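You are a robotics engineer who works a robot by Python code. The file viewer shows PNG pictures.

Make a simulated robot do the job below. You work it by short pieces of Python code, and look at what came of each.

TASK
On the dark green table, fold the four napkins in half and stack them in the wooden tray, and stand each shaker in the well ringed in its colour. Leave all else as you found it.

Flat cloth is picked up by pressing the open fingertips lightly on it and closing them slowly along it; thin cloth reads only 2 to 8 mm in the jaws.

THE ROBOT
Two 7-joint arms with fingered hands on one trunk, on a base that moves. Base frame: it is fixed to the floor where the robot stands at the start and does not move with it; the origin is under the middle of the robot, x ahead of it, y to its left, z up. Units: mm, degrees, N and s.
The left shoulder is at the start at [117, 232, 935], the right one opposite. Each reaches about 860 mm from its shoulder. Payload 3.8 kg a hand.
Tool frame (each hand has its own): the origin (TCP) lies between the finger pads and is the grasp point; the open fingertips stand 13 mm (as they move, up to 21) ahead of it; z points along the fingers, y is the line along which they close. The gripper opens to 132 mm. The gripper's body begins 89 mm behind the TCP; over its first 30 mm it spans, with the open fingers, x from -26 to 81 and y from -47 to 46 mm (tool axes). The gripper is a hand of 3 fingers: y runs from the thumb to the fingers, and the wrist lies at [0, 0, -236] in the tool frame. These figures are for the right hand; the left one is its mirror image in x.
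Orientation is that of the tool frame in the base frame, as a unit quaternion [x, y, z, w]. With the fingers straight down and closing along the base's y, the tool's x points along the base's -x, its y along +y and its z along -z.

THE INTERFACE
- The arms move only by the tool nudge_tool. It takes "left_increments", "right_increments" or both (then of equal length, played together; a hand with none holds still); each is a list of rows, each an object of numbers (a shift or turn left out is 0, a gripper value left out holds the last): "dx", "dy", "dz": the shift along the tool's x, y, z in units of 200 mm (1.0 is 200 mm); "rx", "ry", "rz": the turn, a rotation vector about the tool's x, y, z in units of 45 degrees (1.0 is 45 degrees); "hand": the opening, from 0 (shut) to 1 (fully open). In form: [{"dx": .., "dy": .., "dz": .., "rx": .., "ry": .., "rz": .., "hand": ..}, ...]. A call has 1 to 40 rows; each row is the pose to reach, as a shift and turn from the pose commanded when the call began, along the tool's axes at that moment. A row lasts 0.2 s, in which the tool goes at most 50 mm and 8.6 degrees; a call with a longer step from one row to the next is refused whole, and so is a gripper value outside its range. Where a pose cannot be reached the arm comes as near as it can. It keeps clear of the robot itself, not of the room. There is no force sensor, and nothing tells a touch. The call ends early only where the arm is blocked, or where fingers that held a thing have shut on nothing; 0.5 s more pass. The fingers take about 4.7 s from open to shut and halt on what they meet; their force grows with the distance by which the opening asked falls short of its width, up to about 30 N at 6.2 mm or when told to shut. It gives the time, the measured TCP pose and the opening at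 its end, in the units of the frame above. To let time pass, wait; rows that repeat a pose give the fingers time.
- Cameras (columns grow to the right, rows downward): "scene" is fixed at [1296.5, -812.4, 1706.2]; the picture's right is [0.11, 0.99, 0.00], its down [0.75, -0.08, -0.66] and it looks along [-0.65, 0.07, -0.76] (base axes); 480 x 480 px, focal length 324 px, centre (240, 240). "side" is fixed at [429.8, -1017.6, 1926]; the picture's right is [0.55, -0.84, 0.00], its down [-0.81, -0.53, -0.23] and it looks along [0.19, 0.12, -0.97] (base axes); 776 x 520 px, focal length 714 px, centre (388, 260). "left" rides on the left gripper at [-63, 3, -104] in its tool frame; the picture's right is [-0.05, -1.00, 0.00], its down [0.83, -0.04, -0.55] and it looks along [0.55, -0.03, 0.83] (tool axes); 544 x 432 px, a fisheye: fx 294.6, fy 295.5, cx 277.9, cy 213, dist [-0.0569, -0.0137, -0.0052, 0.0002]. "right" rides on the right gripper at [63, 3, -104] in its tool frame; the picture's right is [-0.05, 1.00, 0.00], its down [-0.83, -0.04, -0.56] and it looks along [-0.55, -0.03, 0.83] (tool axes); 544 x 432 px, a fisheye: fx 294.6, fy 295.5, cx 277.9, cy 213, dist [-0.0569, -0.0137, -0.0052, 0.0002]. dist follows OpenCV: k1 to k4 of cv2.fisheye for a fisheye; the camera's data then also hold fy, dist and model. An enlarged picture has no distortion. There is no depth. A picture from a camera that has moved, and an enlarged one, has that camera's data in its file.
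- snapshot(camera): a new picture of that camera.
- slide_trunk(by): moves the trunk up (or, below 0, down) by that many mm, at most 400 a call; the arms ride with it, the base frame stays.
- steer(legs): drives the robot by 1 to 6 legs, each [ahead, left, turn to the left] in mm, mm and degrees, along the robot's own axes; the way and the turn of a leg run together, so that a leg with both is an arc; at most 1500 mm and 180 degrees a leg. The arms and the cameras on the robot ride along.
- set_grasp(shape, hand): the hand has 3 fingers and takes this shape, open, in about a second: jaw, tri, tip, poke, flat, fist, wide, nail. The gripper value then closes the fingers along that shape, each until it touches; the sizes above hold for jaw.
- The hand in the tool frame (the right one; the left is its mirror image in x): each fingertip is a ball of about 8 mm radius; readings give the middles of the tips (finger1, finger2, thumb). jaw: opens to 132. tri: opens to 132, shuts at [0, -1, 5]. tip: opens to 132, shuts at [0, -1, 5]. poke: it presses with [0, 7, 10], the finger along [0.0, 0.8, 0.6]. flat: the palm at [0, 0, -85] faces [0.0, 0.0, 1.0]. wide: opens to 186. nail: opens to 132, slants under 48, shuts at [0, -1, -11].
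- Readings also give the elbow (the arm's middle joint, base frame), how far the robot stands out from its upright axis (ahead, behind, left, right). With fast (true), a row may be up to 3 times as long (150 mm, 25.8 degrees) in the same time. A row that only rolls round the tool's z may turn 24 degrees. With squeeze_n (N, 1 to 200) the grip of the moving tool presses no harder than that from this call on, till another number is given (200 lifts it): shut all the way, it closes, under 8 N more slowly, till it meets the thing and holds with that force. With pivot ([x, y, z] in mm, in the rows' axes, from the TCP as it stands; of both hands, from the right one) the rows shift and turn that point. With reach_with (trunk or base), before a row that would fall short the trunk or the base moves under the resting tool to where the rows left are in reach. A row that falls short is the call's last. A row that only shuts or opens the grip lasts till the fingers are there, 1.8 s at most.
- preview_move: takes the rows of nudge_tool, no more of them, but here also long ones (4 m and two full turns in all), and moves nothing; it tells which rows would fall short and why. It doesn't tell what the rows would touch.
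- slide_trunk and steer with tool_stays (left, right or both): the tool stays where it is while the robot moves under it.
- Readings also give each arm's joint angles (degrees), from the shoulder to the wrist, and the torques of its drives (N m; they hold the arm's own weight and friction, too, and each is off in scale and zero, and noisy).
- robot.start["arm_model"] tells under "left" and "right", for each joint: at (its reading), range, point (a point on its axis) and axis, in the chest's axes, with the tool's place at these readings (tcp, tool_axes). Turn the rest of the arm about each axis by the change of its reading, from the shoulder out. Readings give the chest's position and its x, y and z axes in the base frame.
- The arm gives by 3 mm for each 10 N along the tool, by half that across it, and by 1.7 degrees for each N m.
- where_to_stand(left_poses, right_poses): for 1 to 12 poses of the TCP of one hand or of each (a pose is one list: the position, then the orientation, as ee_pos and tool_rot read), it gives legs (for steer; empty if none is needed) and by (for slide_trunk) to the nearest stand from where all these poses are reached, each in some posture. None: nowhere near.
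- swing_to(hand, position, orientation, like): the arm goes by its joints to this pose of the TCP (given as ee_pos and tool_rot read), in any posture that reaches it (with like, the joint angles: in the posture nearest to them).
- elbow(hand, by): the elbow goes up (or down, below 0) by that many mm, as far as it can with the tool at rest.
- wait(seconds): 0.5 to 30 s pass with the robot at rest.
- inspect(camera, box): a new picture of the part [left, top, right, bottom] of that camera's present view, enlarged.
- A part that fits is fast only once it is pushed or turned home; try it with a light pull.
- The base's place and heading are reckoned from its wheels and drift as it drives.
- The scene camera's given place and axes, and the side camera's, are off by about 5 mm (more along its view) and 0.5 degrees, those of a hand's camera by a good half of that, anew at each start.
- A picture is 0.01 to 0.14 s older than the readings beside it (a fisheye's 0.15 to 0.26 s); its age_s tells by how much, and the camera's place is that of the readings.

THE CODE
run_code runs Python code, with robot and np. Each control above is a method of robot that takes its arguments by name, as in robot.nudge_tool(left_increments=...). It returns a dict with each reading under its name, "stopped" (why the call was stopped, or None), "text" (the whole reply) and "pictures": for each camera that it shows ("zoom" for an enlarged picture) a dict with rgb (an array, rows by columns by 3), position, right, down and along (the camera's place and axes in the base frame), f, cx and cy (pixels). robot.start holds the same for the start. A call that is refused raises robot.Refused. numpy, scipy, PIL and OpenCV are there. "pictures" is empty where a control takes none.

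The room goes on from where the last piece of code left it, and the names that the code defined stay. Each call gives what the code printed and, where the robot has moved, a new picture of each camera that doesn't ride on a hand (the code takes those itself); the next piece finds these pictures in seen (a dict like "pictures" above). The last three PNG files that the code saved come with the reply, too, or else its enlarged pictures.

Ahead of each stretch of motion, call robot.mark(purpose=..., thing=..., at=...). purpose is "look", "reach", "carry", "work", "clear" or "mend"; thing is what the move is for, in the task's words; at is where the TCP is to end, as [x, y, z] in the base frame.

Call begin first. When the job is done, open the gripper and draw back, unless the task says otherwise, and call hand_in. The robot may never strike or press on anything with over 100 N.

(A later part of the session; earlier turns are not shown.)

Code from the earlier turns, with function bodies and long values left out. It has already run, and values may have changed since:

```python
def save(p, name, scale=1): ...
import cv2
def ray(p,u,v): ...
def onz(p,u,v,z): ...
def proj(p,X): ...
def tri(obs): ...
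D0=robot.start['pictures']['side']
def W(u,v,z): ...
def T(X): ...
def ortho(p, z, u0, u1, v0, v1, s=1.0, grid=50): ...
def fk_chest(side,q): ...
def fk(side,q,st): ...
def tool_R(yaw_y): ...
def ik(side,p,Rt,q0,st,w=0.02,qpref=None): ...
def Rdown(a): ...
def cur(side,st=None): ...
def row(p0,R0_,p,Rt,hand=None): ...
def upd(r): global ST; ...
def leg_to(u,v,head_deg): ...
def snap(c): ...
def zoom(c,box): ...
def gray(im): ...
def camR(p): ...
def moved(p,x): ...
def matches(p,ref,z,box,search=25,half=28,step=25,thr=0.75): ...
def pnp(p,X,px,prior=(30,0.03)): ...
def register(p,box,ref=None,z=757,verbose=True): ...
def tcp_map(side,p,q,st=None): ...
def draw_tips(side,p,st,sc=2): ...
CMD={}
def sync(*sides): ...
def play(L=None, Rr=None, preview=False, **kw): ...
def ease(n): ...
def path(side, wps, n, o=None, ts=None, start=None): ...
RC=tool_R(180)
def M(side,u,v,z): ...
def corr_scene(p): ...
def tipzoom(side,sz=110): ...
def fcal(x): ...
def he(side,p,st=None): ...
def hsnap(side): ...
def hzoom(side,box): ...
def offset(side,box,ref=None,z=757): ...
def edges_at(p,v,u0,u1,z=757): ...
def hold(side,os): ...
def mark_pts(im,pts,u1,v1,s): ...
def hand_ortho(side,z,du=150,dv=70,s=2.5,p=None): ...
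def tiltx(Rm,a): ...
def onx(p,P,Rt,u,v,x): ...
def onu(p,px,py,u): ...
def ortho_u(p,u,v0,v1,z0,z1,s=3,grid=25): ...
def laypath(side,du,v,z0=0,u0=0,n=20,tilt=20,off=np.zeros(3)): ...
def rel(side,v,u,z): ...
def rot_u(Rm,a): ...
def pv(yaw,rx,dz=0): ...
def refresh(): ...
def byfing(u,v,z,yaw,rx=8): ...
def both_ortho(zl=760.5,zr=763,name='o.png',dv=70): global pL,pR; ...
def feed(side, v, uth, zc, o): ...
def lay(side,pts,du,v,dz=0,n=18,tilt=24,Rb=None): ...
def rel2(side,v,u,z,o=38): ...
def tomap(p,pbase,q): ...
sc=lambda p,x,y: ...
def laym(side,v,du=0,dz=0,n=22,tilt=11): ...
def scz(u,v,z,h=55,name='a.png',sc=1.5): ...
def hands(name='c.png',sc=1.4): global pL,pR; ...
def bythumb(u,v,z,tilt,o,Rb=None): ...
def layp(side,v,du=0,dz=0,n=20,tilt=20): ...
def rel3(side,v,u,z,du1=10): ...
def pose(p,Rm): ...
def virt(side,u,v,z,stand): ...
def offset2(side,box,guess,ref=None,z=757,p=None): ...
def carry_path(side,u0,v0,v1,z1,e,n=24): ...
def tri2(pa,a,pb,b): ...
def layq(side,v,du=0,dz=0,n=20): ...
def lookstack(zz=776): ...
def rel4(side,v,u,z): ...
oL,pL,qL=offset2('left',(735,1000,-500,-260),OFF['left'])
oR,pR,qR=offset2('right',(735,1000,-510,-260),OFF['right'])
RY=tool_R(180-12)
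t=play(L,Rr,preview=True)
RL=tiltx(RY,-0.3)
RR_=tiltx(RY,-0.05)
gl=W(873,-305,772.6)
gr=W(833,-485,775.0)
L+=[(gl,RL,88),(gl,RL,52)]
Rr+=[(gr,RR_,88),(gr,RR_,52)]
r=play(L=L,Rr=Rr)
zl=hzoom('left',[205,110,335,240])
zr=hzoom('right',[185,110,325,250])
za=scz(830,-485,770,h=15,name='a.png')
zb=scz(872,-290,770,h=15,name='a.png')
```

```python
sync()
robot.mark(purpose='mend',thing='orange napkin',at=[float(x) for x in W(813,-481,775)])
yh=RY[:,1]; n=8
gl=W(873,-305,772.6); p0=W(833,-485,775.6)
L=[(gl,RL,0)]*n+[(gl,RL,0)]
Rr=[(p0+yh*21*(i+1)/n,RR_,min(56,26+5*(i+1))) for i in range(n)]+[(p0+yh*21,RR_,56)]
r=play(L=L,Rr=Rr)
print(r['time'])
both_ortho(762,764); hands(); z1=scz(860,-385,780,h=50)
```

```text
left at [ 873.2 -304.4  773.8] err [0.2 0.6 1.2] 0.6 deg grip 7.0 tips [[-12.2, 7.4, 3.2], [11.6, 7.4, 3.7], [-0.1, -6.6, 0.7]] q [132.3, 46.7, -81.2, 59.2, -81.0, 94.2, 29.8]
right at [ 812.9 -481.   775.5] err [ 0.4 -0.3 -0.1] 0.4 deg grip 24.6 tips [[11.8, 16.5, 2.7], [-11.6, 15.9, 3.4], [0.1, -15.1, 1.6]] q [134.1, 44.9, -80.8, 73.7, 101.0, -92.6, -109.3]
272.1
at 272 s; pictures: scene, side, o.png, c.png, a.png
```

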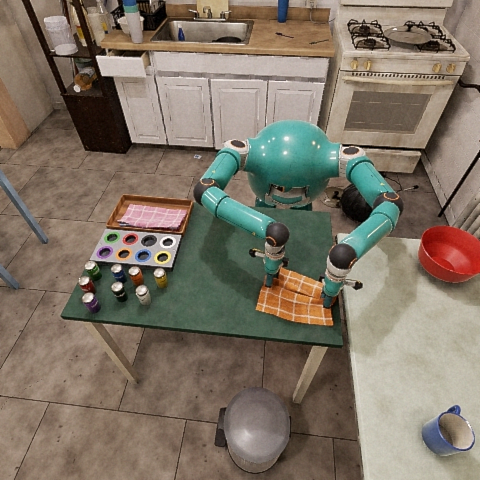

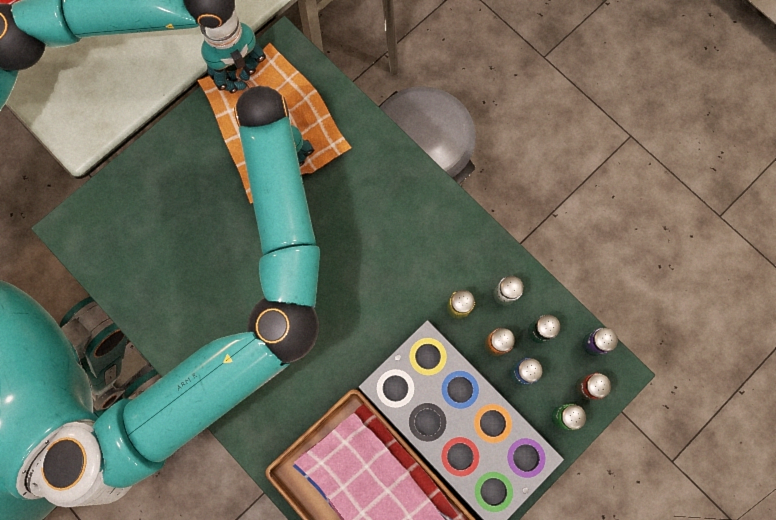

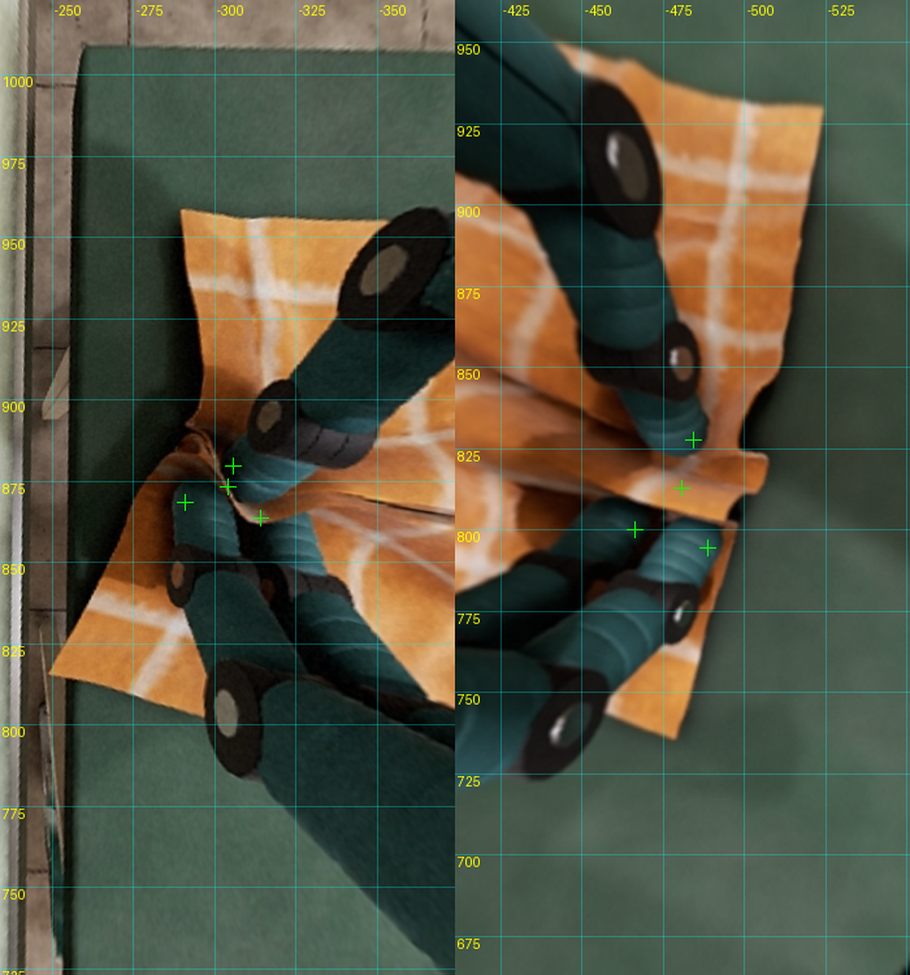

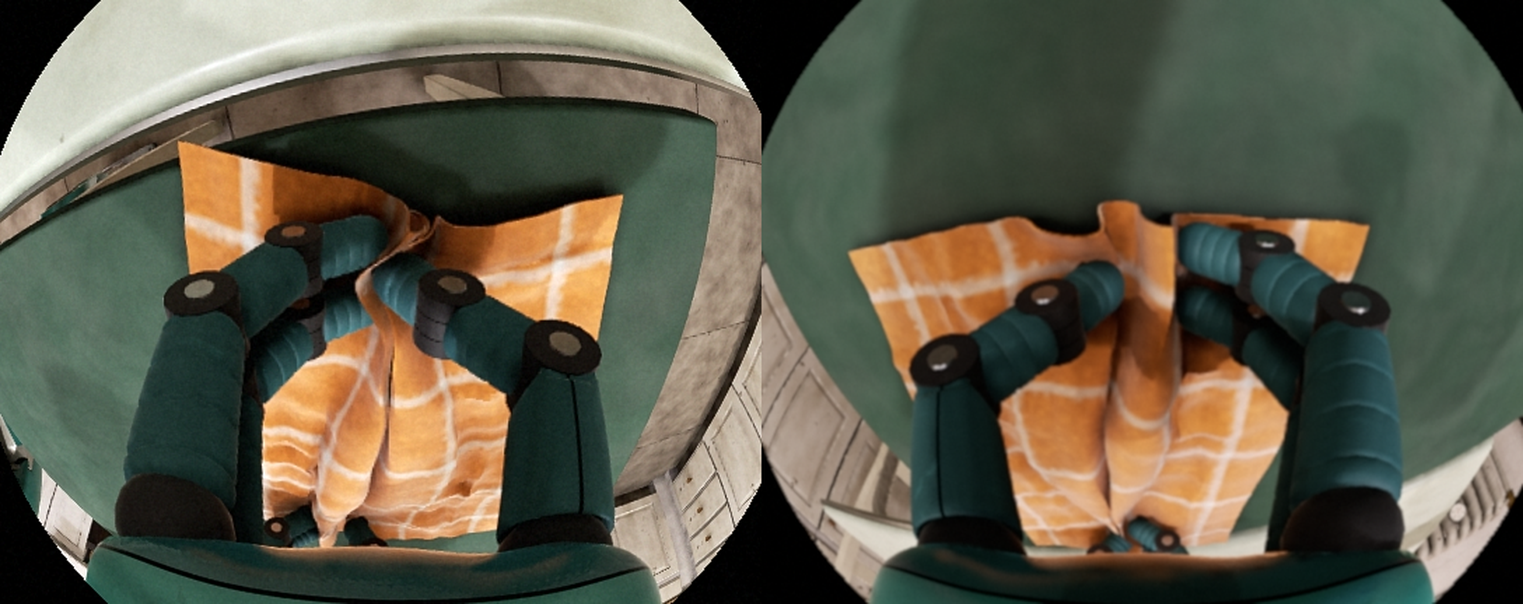

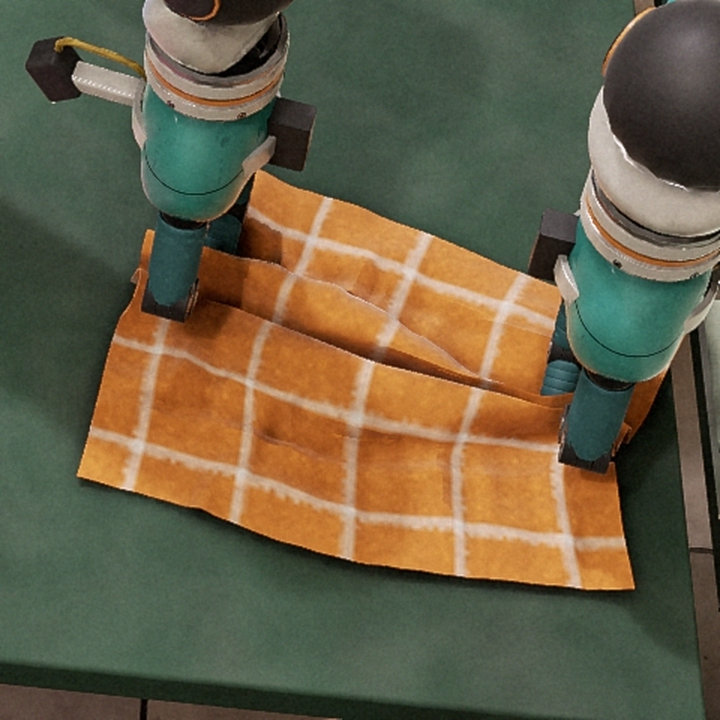

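```python
robot.mark(purpose='mend',thing='orange napkin',at=[float(x) for x in W(830,-296,774)])
pl=W(873,-305,773.3); pr=W(812.5,-481,775.6); n=15
RYl=tool_R(180-15); RLs=tiltx(RYl,-0.2); RRs=tiltx(RYl,-0.1); yh=RYl[:,1]
L=path('left',[(pl+W(-1,0.1,0)*41,RL)],n,o=90); Rr=path('right',[(pr+RY[:,1]*30,RR_)],n,o=80)
L=[(pl+W(-1,0.08,0)*41*(i+1)/n,RL,90) for i in range(n)]; Rr=[(pr+W(-1,0.12,0)*29*min(1,(i+1)/11)+W(0,0,0.02*i),RR_,80) for i in range(n)]
L+=[L[-1]];Rr+=[Rr[-1]]
r=play(L=L,Rr=Rr)
print(r['time'])
both_ortho(762,764); hands(); z1=scz(840,-385,780,h=50)
```

```text
left at [ 832.2 -301.1  773.8] err [0.2 0.6 0.5] 0.3 deg grip 90.9 tips [[-11.8, 54.2, 4.9], [11.7, 53.5, 5.0], [-0.5, -54.2, 3.5]] q [131.5, 53.7, -80.2, 74.9, -80.1, 93.6, 38.5]
right at [ 782.9 -477.5  776.8] err [-0.6  0.   0.9] 0.4 deg grip 80.3 tips [[11.4, 48.1, 4.1], [-11.9, 48.2, 5.0], [0.4, -48.7, 4.1]] q [133.8, 47.5, -79.8, 82.5, 101.4, -92.4, -103.2]
275.9
at 276 s; pictures: scene, side, o.png, c.png, a.png
```

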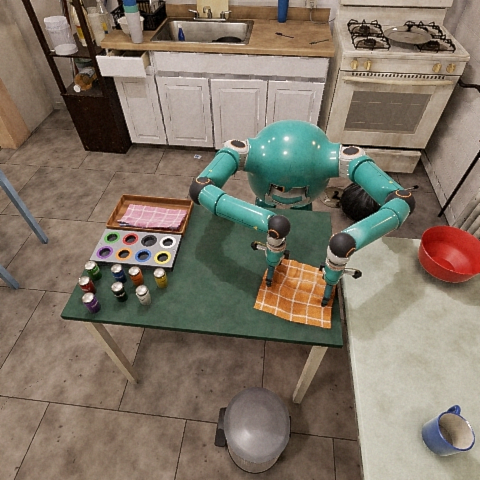

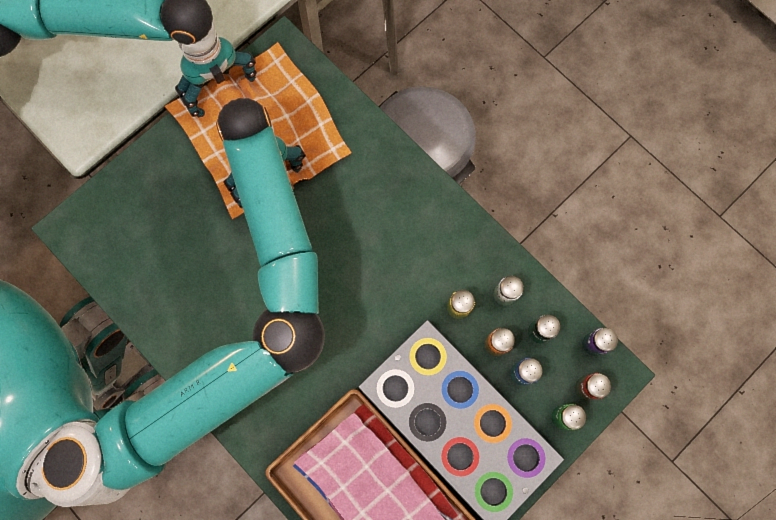

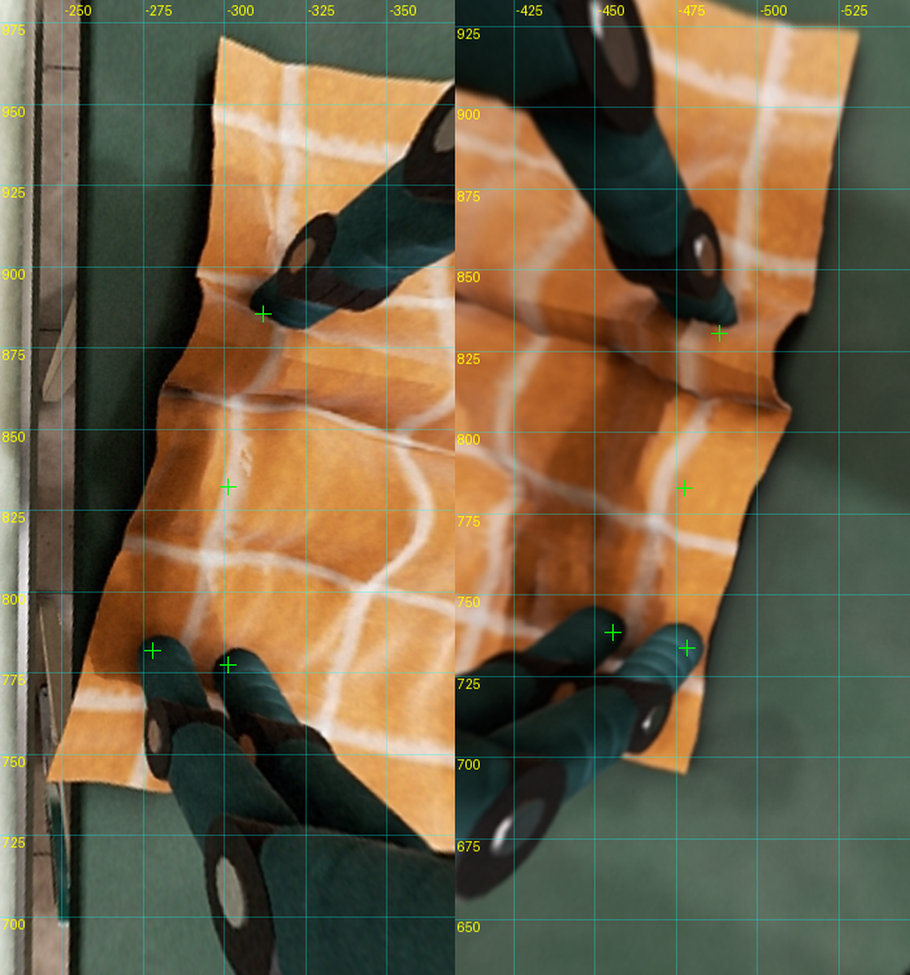

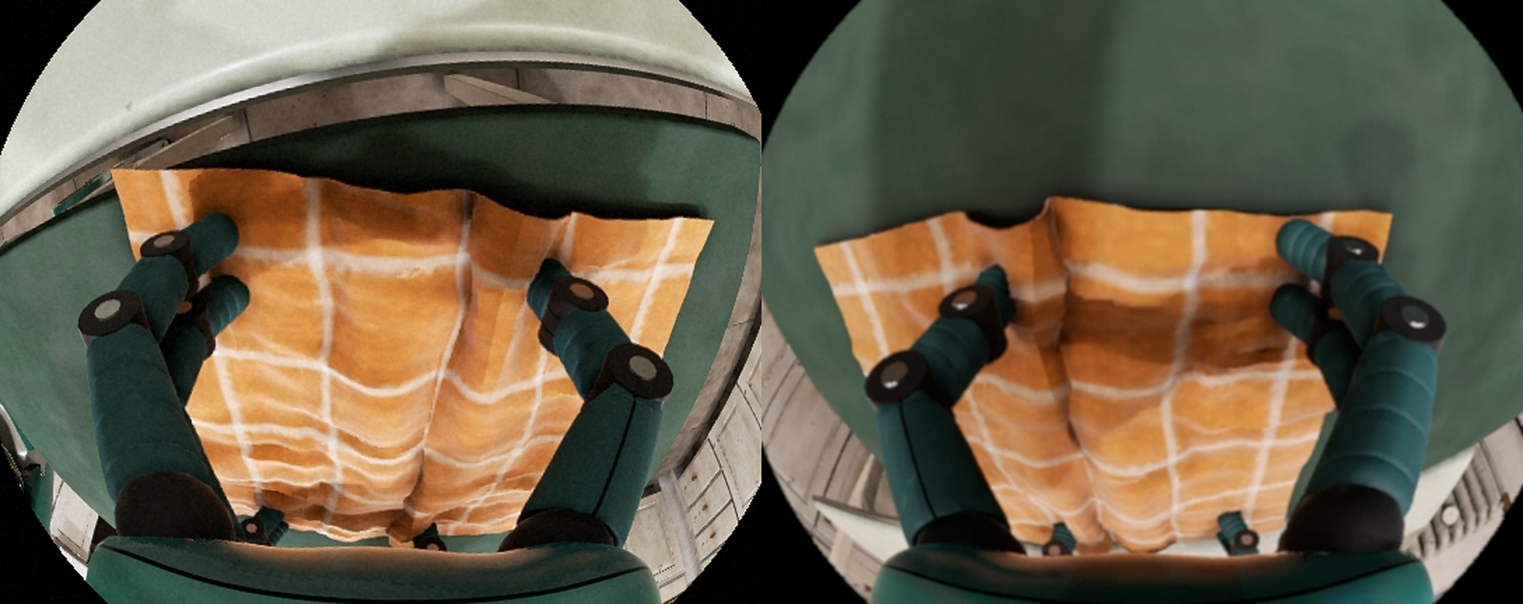

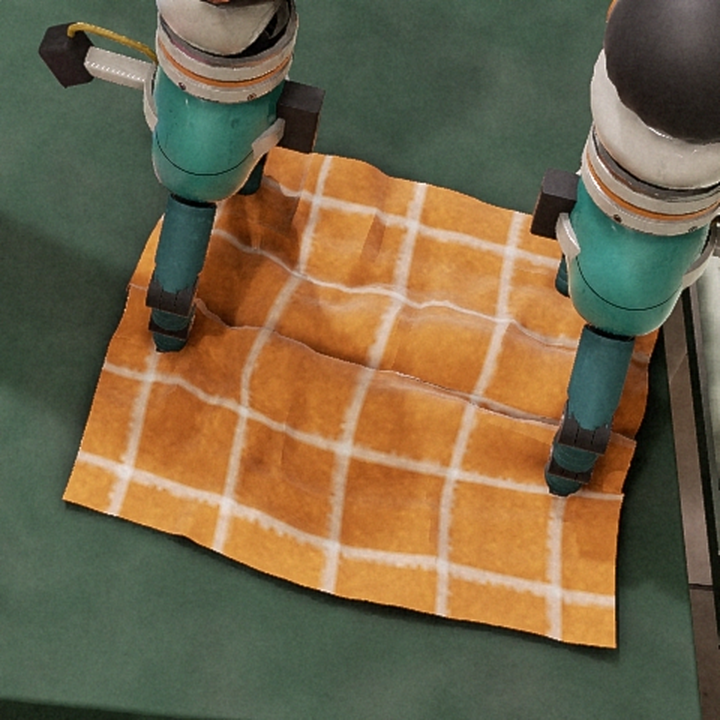

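```python
RY2=tool_R(165); RL=tiltx(RY2,-0.2); RR_=tiltx(RY2,0)
cl=np.array([841.5,-300.5]); cr=np.array([796,-481.5])
robot.mark(purpose='reach',thing='orange napkin',at=[float(x) for x in W(*cl,773)])
L=[(W(832,-301,782),CMD['left'][1],None),(W(832.5,-301,790),CMD['left'][1],None)]+path('left',[(W(*cl,792),RL)],9,o=36,start=(W(832.5,-301,790),CMD['left'][1]))
Rr=[(W(783,-477.5,785),CMD['right'][1],None),(W(784,-478,792),CMD['right'][1],None)]+path('right',[(W(*cr,794),RR_)],9,o=33,start=(W(784,-478,792),CMD['right'][1]))
r=play(L=L,Rr=Rr)
print(r['time'])
both_ortho(762,764); hands(); 
save(np.hstack([hand_ortho('left',764,du=70,dv=50,s=5,p=pL),hand_ortho('right',766,du=70,dv=50,s=5,p=pR)]),'a.png',1.3)
```

```text
left at [ 841.6 -300.3  791.4] err [ 0.1  0.2 -0.6] 0.5 deg grip 36.7 tips [[-12.1, 25.7, 5.3], [12.8, 26.4, 5.4], [-0.5, -27.3, 4.1]] q [133.0, 52.4, -79.6, 70.6, -79.8, 95.8, 33.7]
right at [ 795.5 -481.6  794.1] err [-0.5 -0.1  0.1] 0.3 deg grip 31.6 tips [[12.5, 23.6, 5.1], [-10.7, 25.1, 5.6], [0.1, -24.7, 4.0]] q [135.0, 46.9, -78.9, 78.2, 101.8, -94.6, -103.5]
278.3
at 278 s; pictures: scene, side, o.png, c.png, a.png
```

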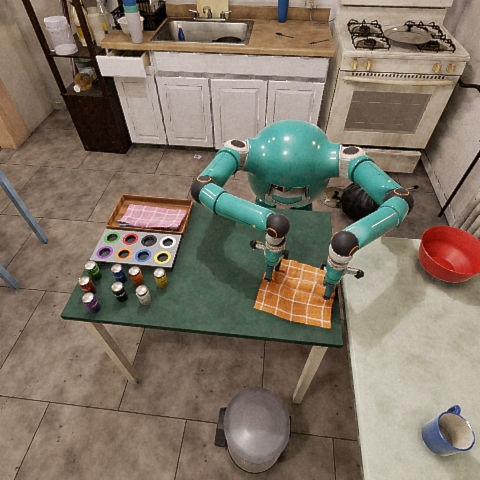

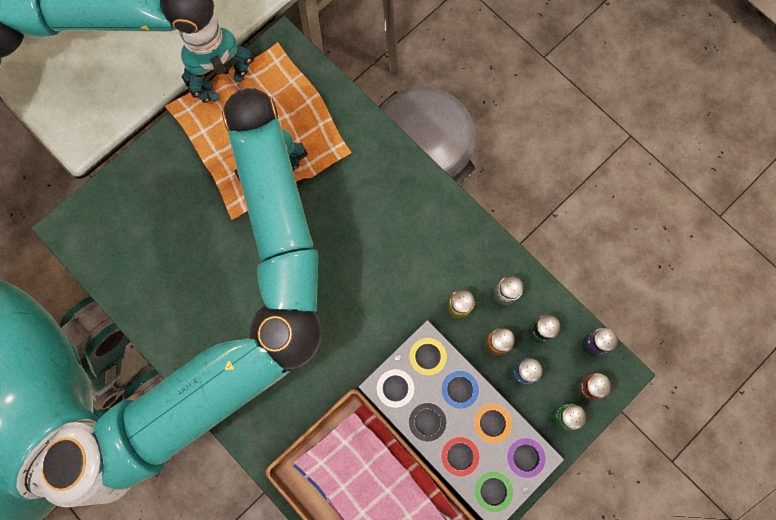

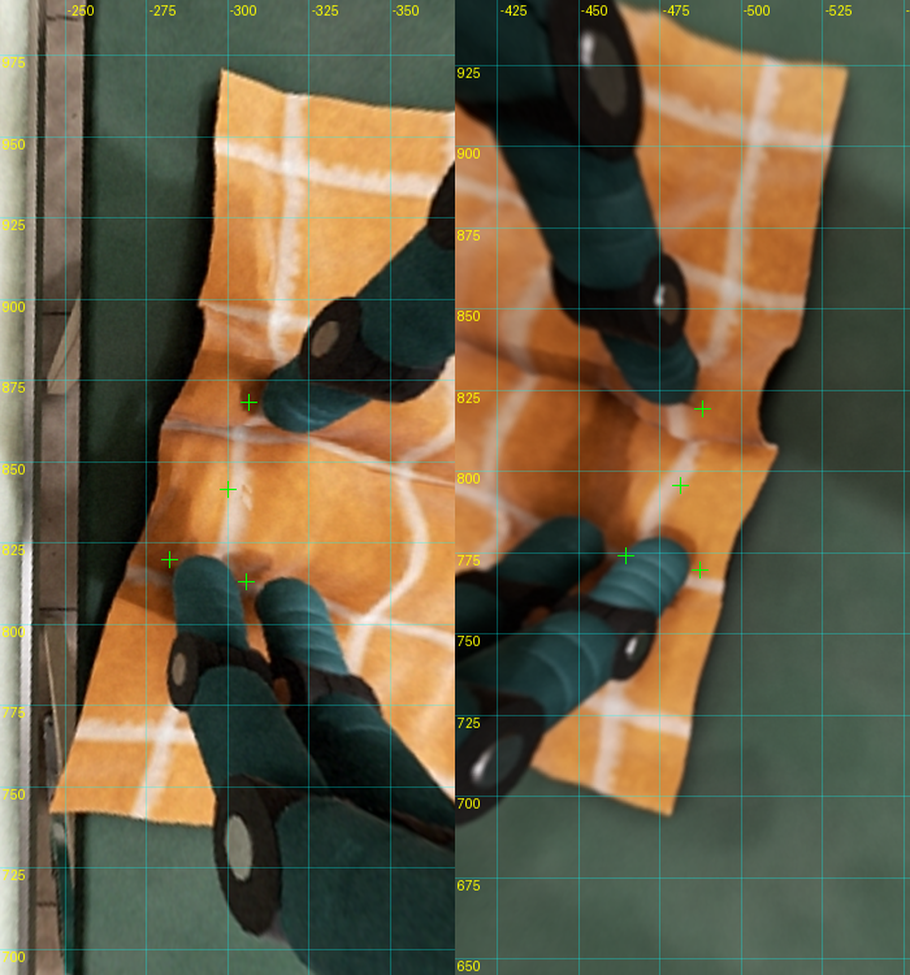

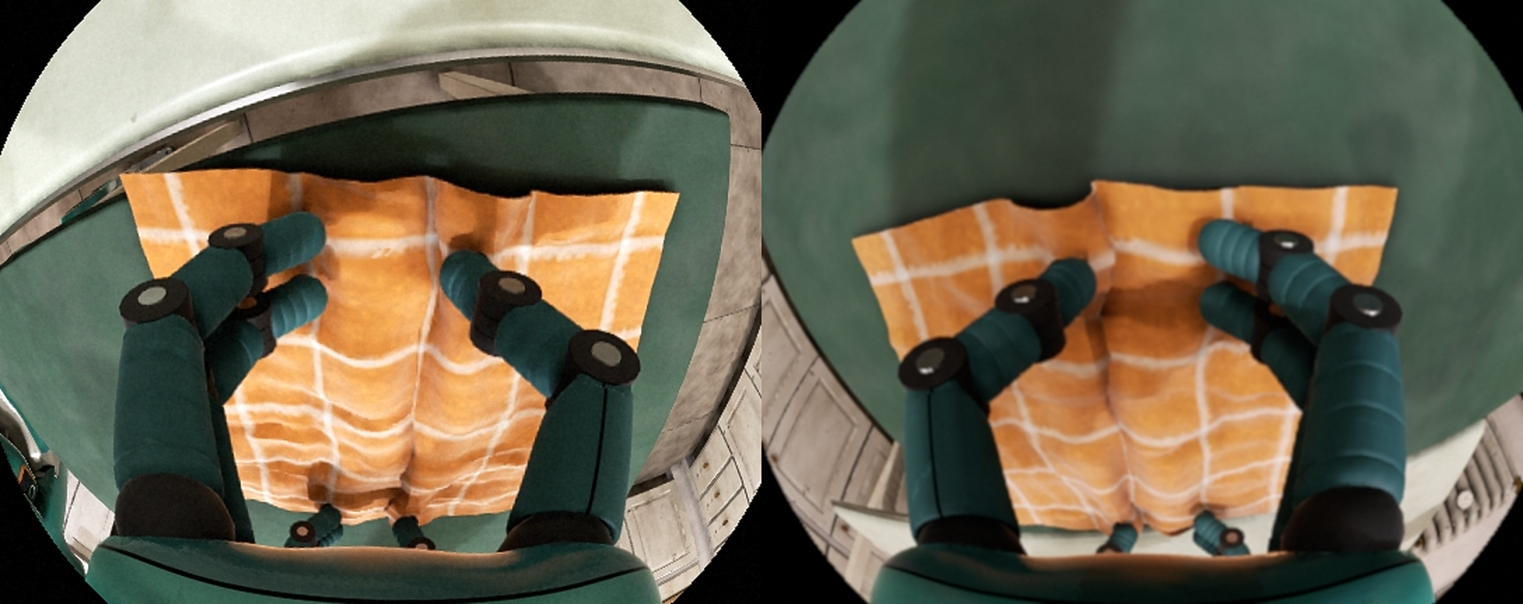

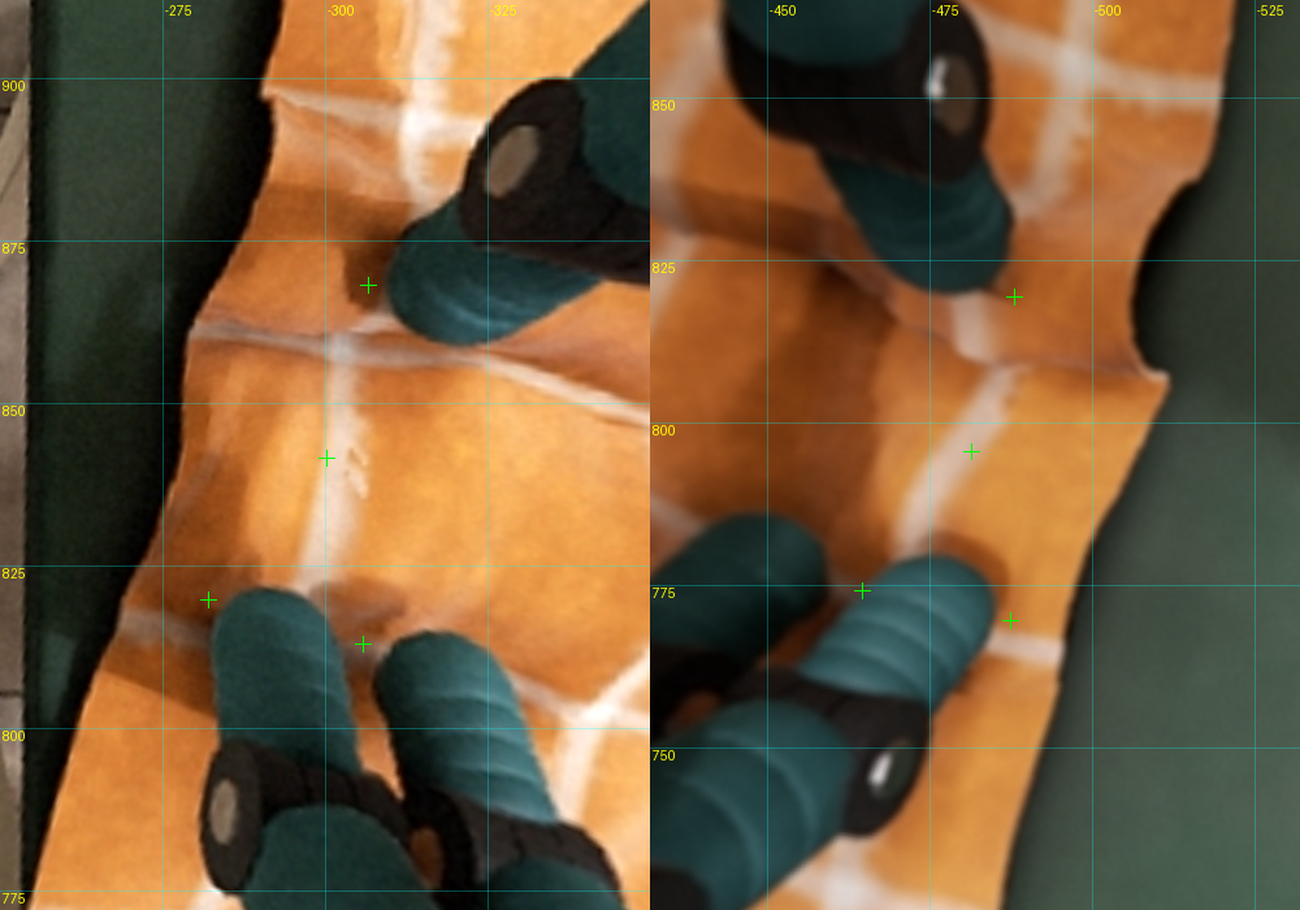

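```python
yh=RY2[:,1]
robot.mark(purpose='work',thing='orange napkin',at=[float(x) for x in W(*cl,772.5)-yh*18])
def pinch_rows(side,c,z,Rm,o0,tot):
    g=W(*c,z); s=path(side,[(g,Rm)],5,o=o0)+[(g,Rm,o0)]
    n=7
    for i in range(n):
        f=(i+1)/n; o=o0*(1-f)
        s.append((g-yh*tot*f-np.array([0,0,1.2*f]),Rm,o if o>13 else 0))
    return s+[s[-1]]
L=pinch_rows('left',cl,772.5,RL,36,17); Rr=pinch_rows('right',cr,774.9,RR_,33,15)
r=play(L=L,Rr=Rr)
print(r['time'])
both_ortho(762,764); hands(); z1=scz(840,-385,780,h=50)
```

```text
left at [ 857.  -304.9  772.8] err [-0.9 -0.   1.5] 0.5 deg grip 9.0 tips [[-11.8, 7.1, 3.3], [11.5, 7.3, 3.2], [1.3, -2.2, -0.9]] q [131.8, 49.3, -80.1, 65.4, -81.1, 94.5, 31.0]
right at [ 808.3 -484.   777.1] err [-2.2  1.4  3.4] 0.3 deg grip 2.3 tips [[12.0, 2.0, 2.1], [-12.0, 6.2, 3.9], [0.4, 0.2, -1.6]] q [134.4, 46.0, -80.9, 75.2, 101.6, -92.6, -106.1]
281.6
at 282 s; pictures: scene, side, o.png, c.png, a.png
```

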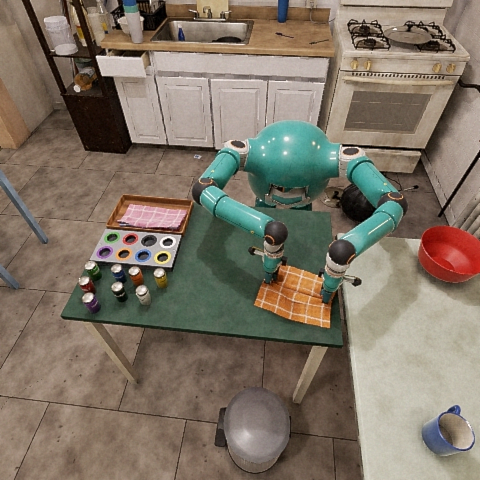

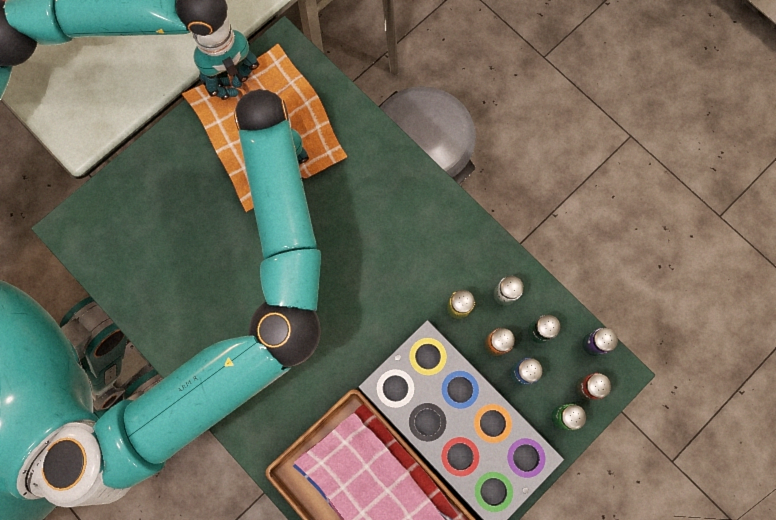

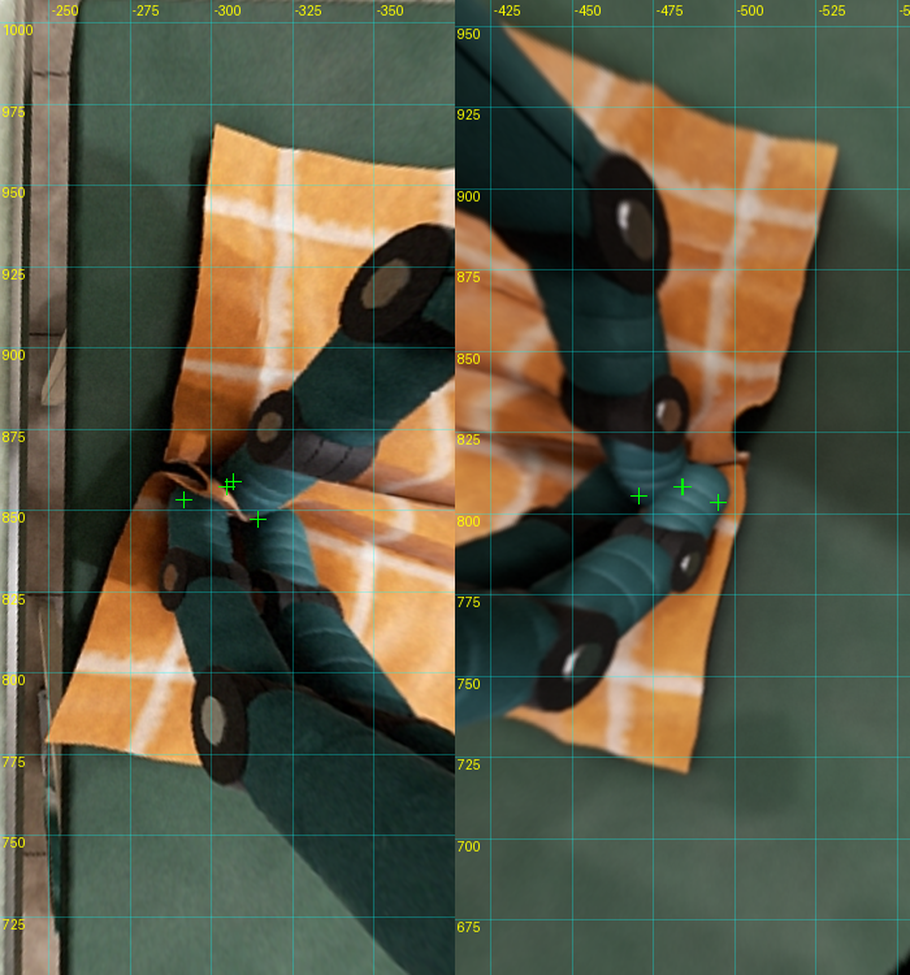

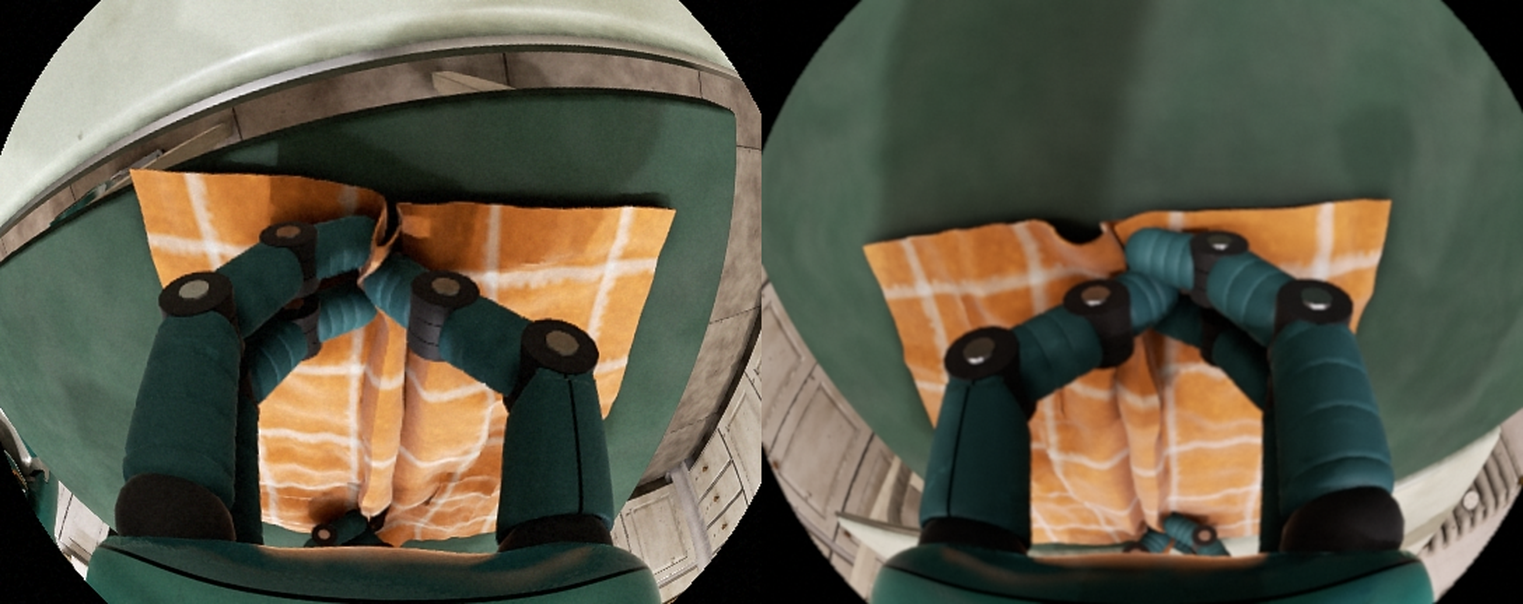

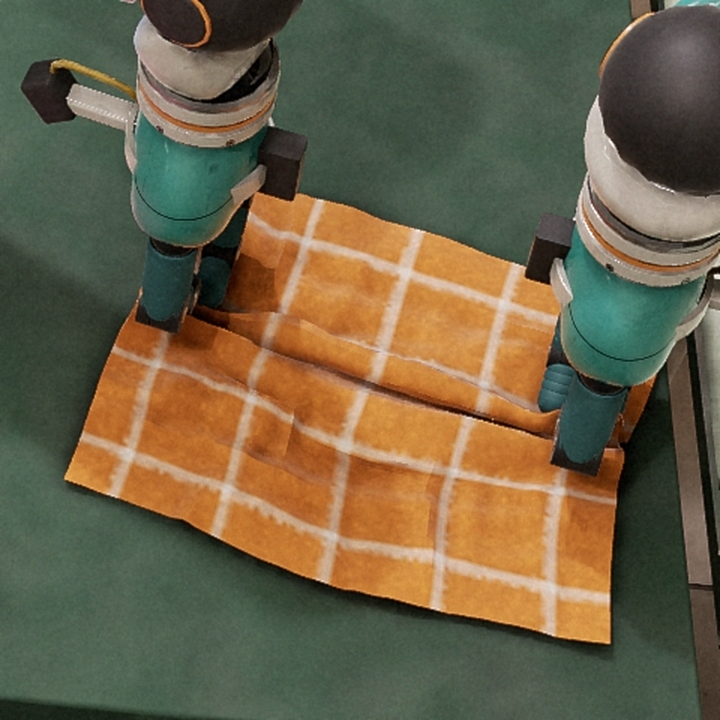

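```python
robot.mark(purpose='mend',thing='orange napkin',at=[float(x) for x in W(809,-485,793)])
Rr=[(W(810,-485,781),RR_,None),(W(809.5,-485,788),RR_,40)]+[(W(809,-485,793+0.02*i),RR_,40) for i in range(3)]+[(W(809,-485,793.1),RR_,40)]*1
r=play(Rr=Rr)
both_ortho(762,764); zr=hzoom('right',[185,110,325,250]); za=scz(812,-485,770,h=15)
save(np.hstack([cv2.resize(zr['rgb'],(720,720)),cv2.resize(za['rgb'],(720,720))]),'a.png',1); hands()
```

```text
right at [ 808.8 -485.3  793.3] err [-0.2 -0.3  0.2] 0.3 deg grip 40.2 tips [[12.1, 28.0, 4.7], [-11.9, 27.6, 4.8], [0.0, -29.8, 3.7]] q [135.6, 46.0, -80.0, 74.5, 102.1, -94.4, -106.4]
at 283 s; pictures: scene, side, o.png, a.png, c.png
```

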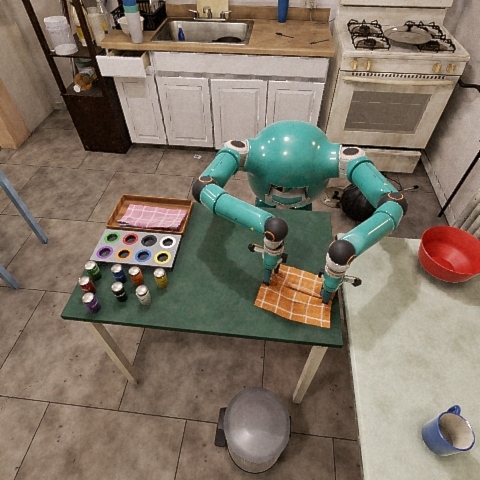

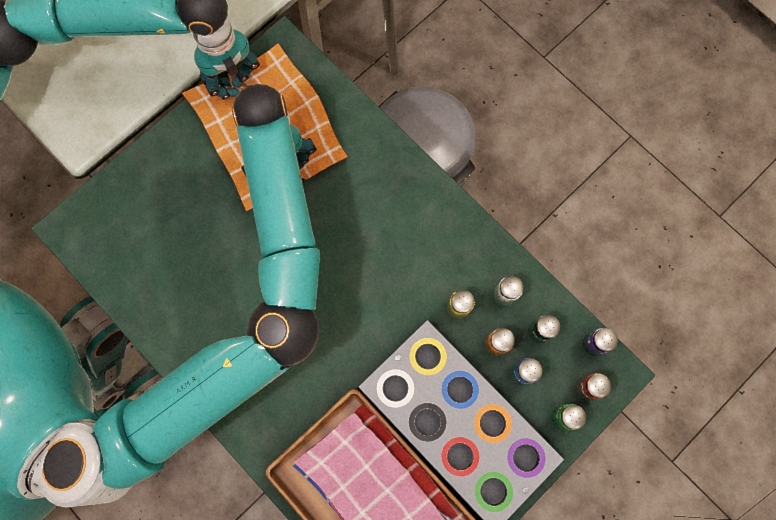

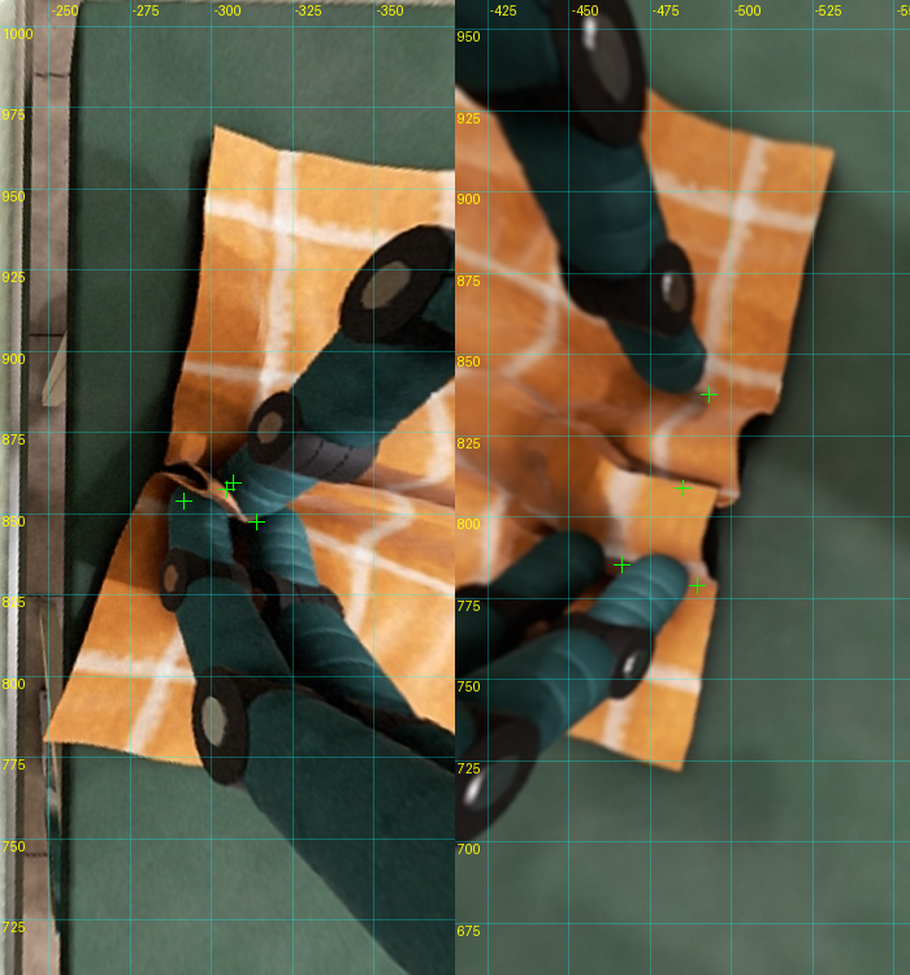

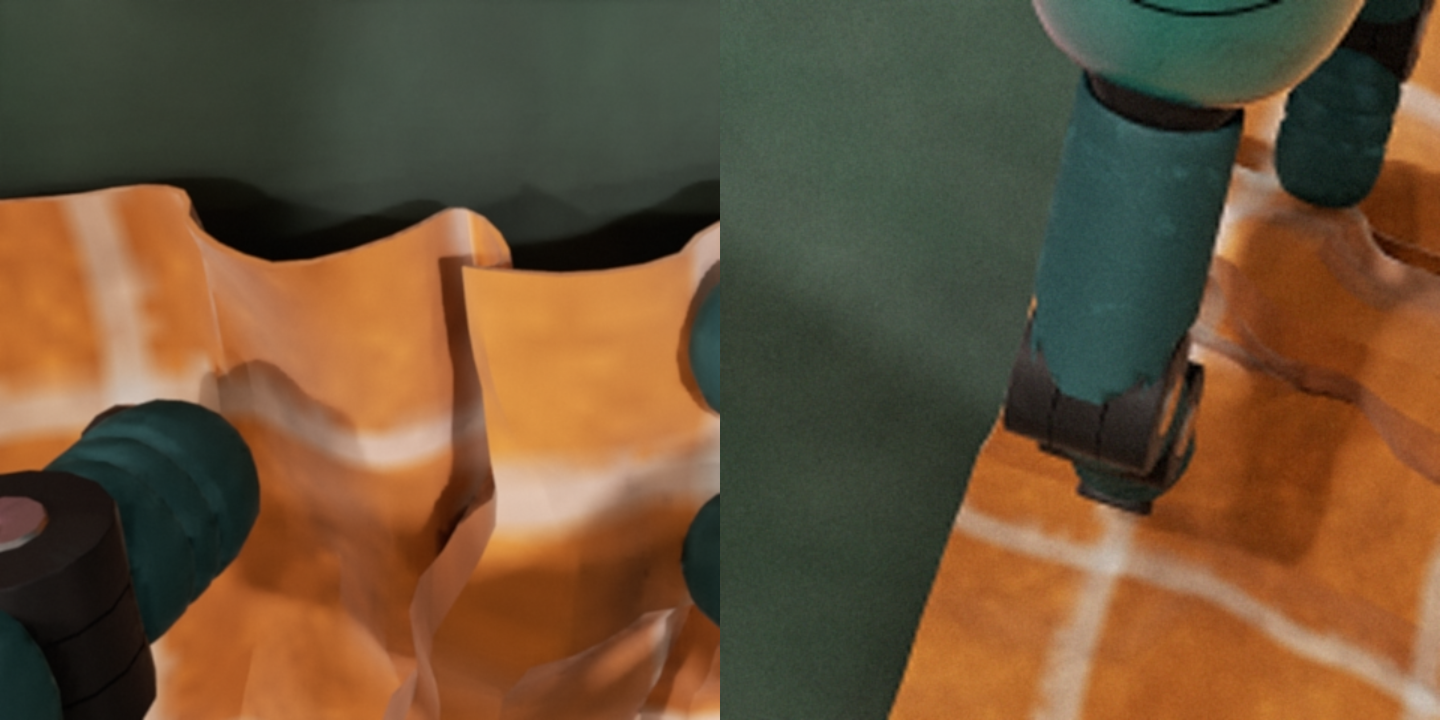

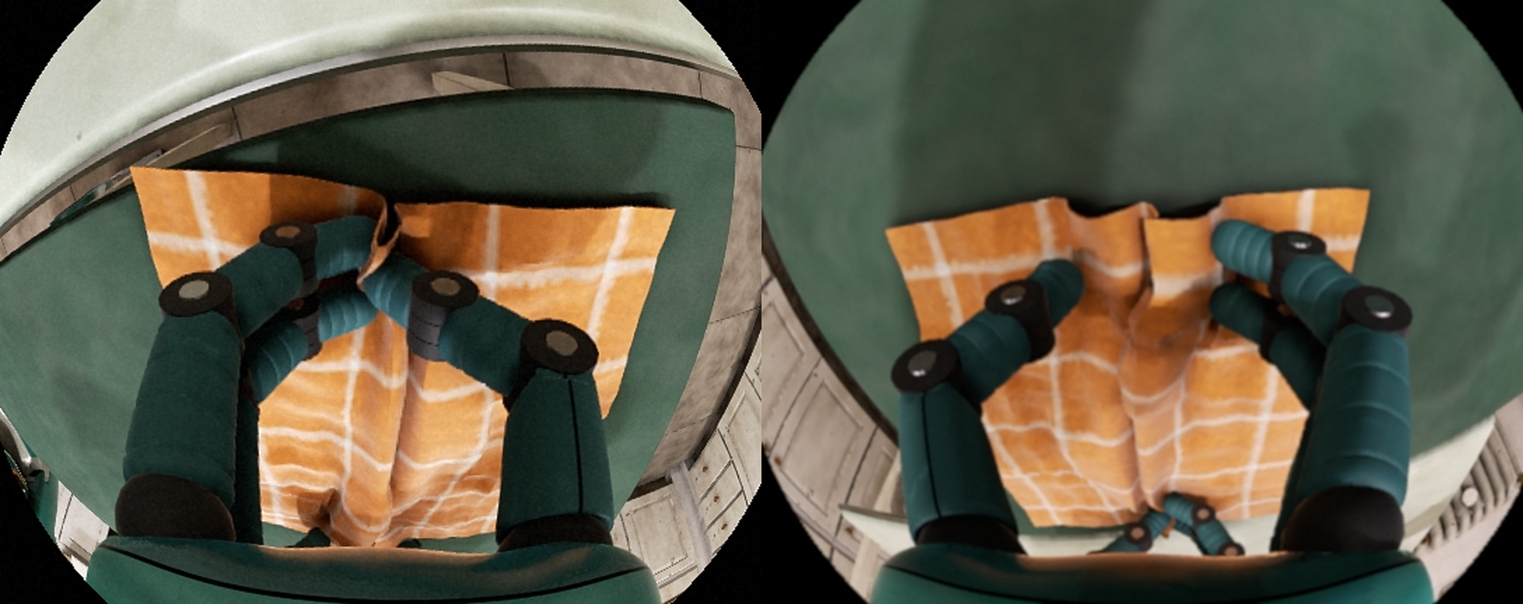

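```python
zr=hzoom('right',[195,170,355,330]); za=scz(820,-440,770,h=22)
c=proj(D0,np.array([W(825,-430,770)]))[0]; zd=zoom('side',[c[0]-60,c[1]-60,c[0]+60,c[1]+60])
save(np.hstack([cv2.resize(zr['rgb'],(760,760)),cv2.resize(za['rgb'],(760,760))]),'a.png',1)
zl=hzoom('left',[200,210,340,390]); save(zl,'b.png',1.4)
save(ortho(pR,775,740,880,-520,-380,6,10),'o.png',1)
```

```text
at 283 s; pictures: a.png, b.png, o.png
```

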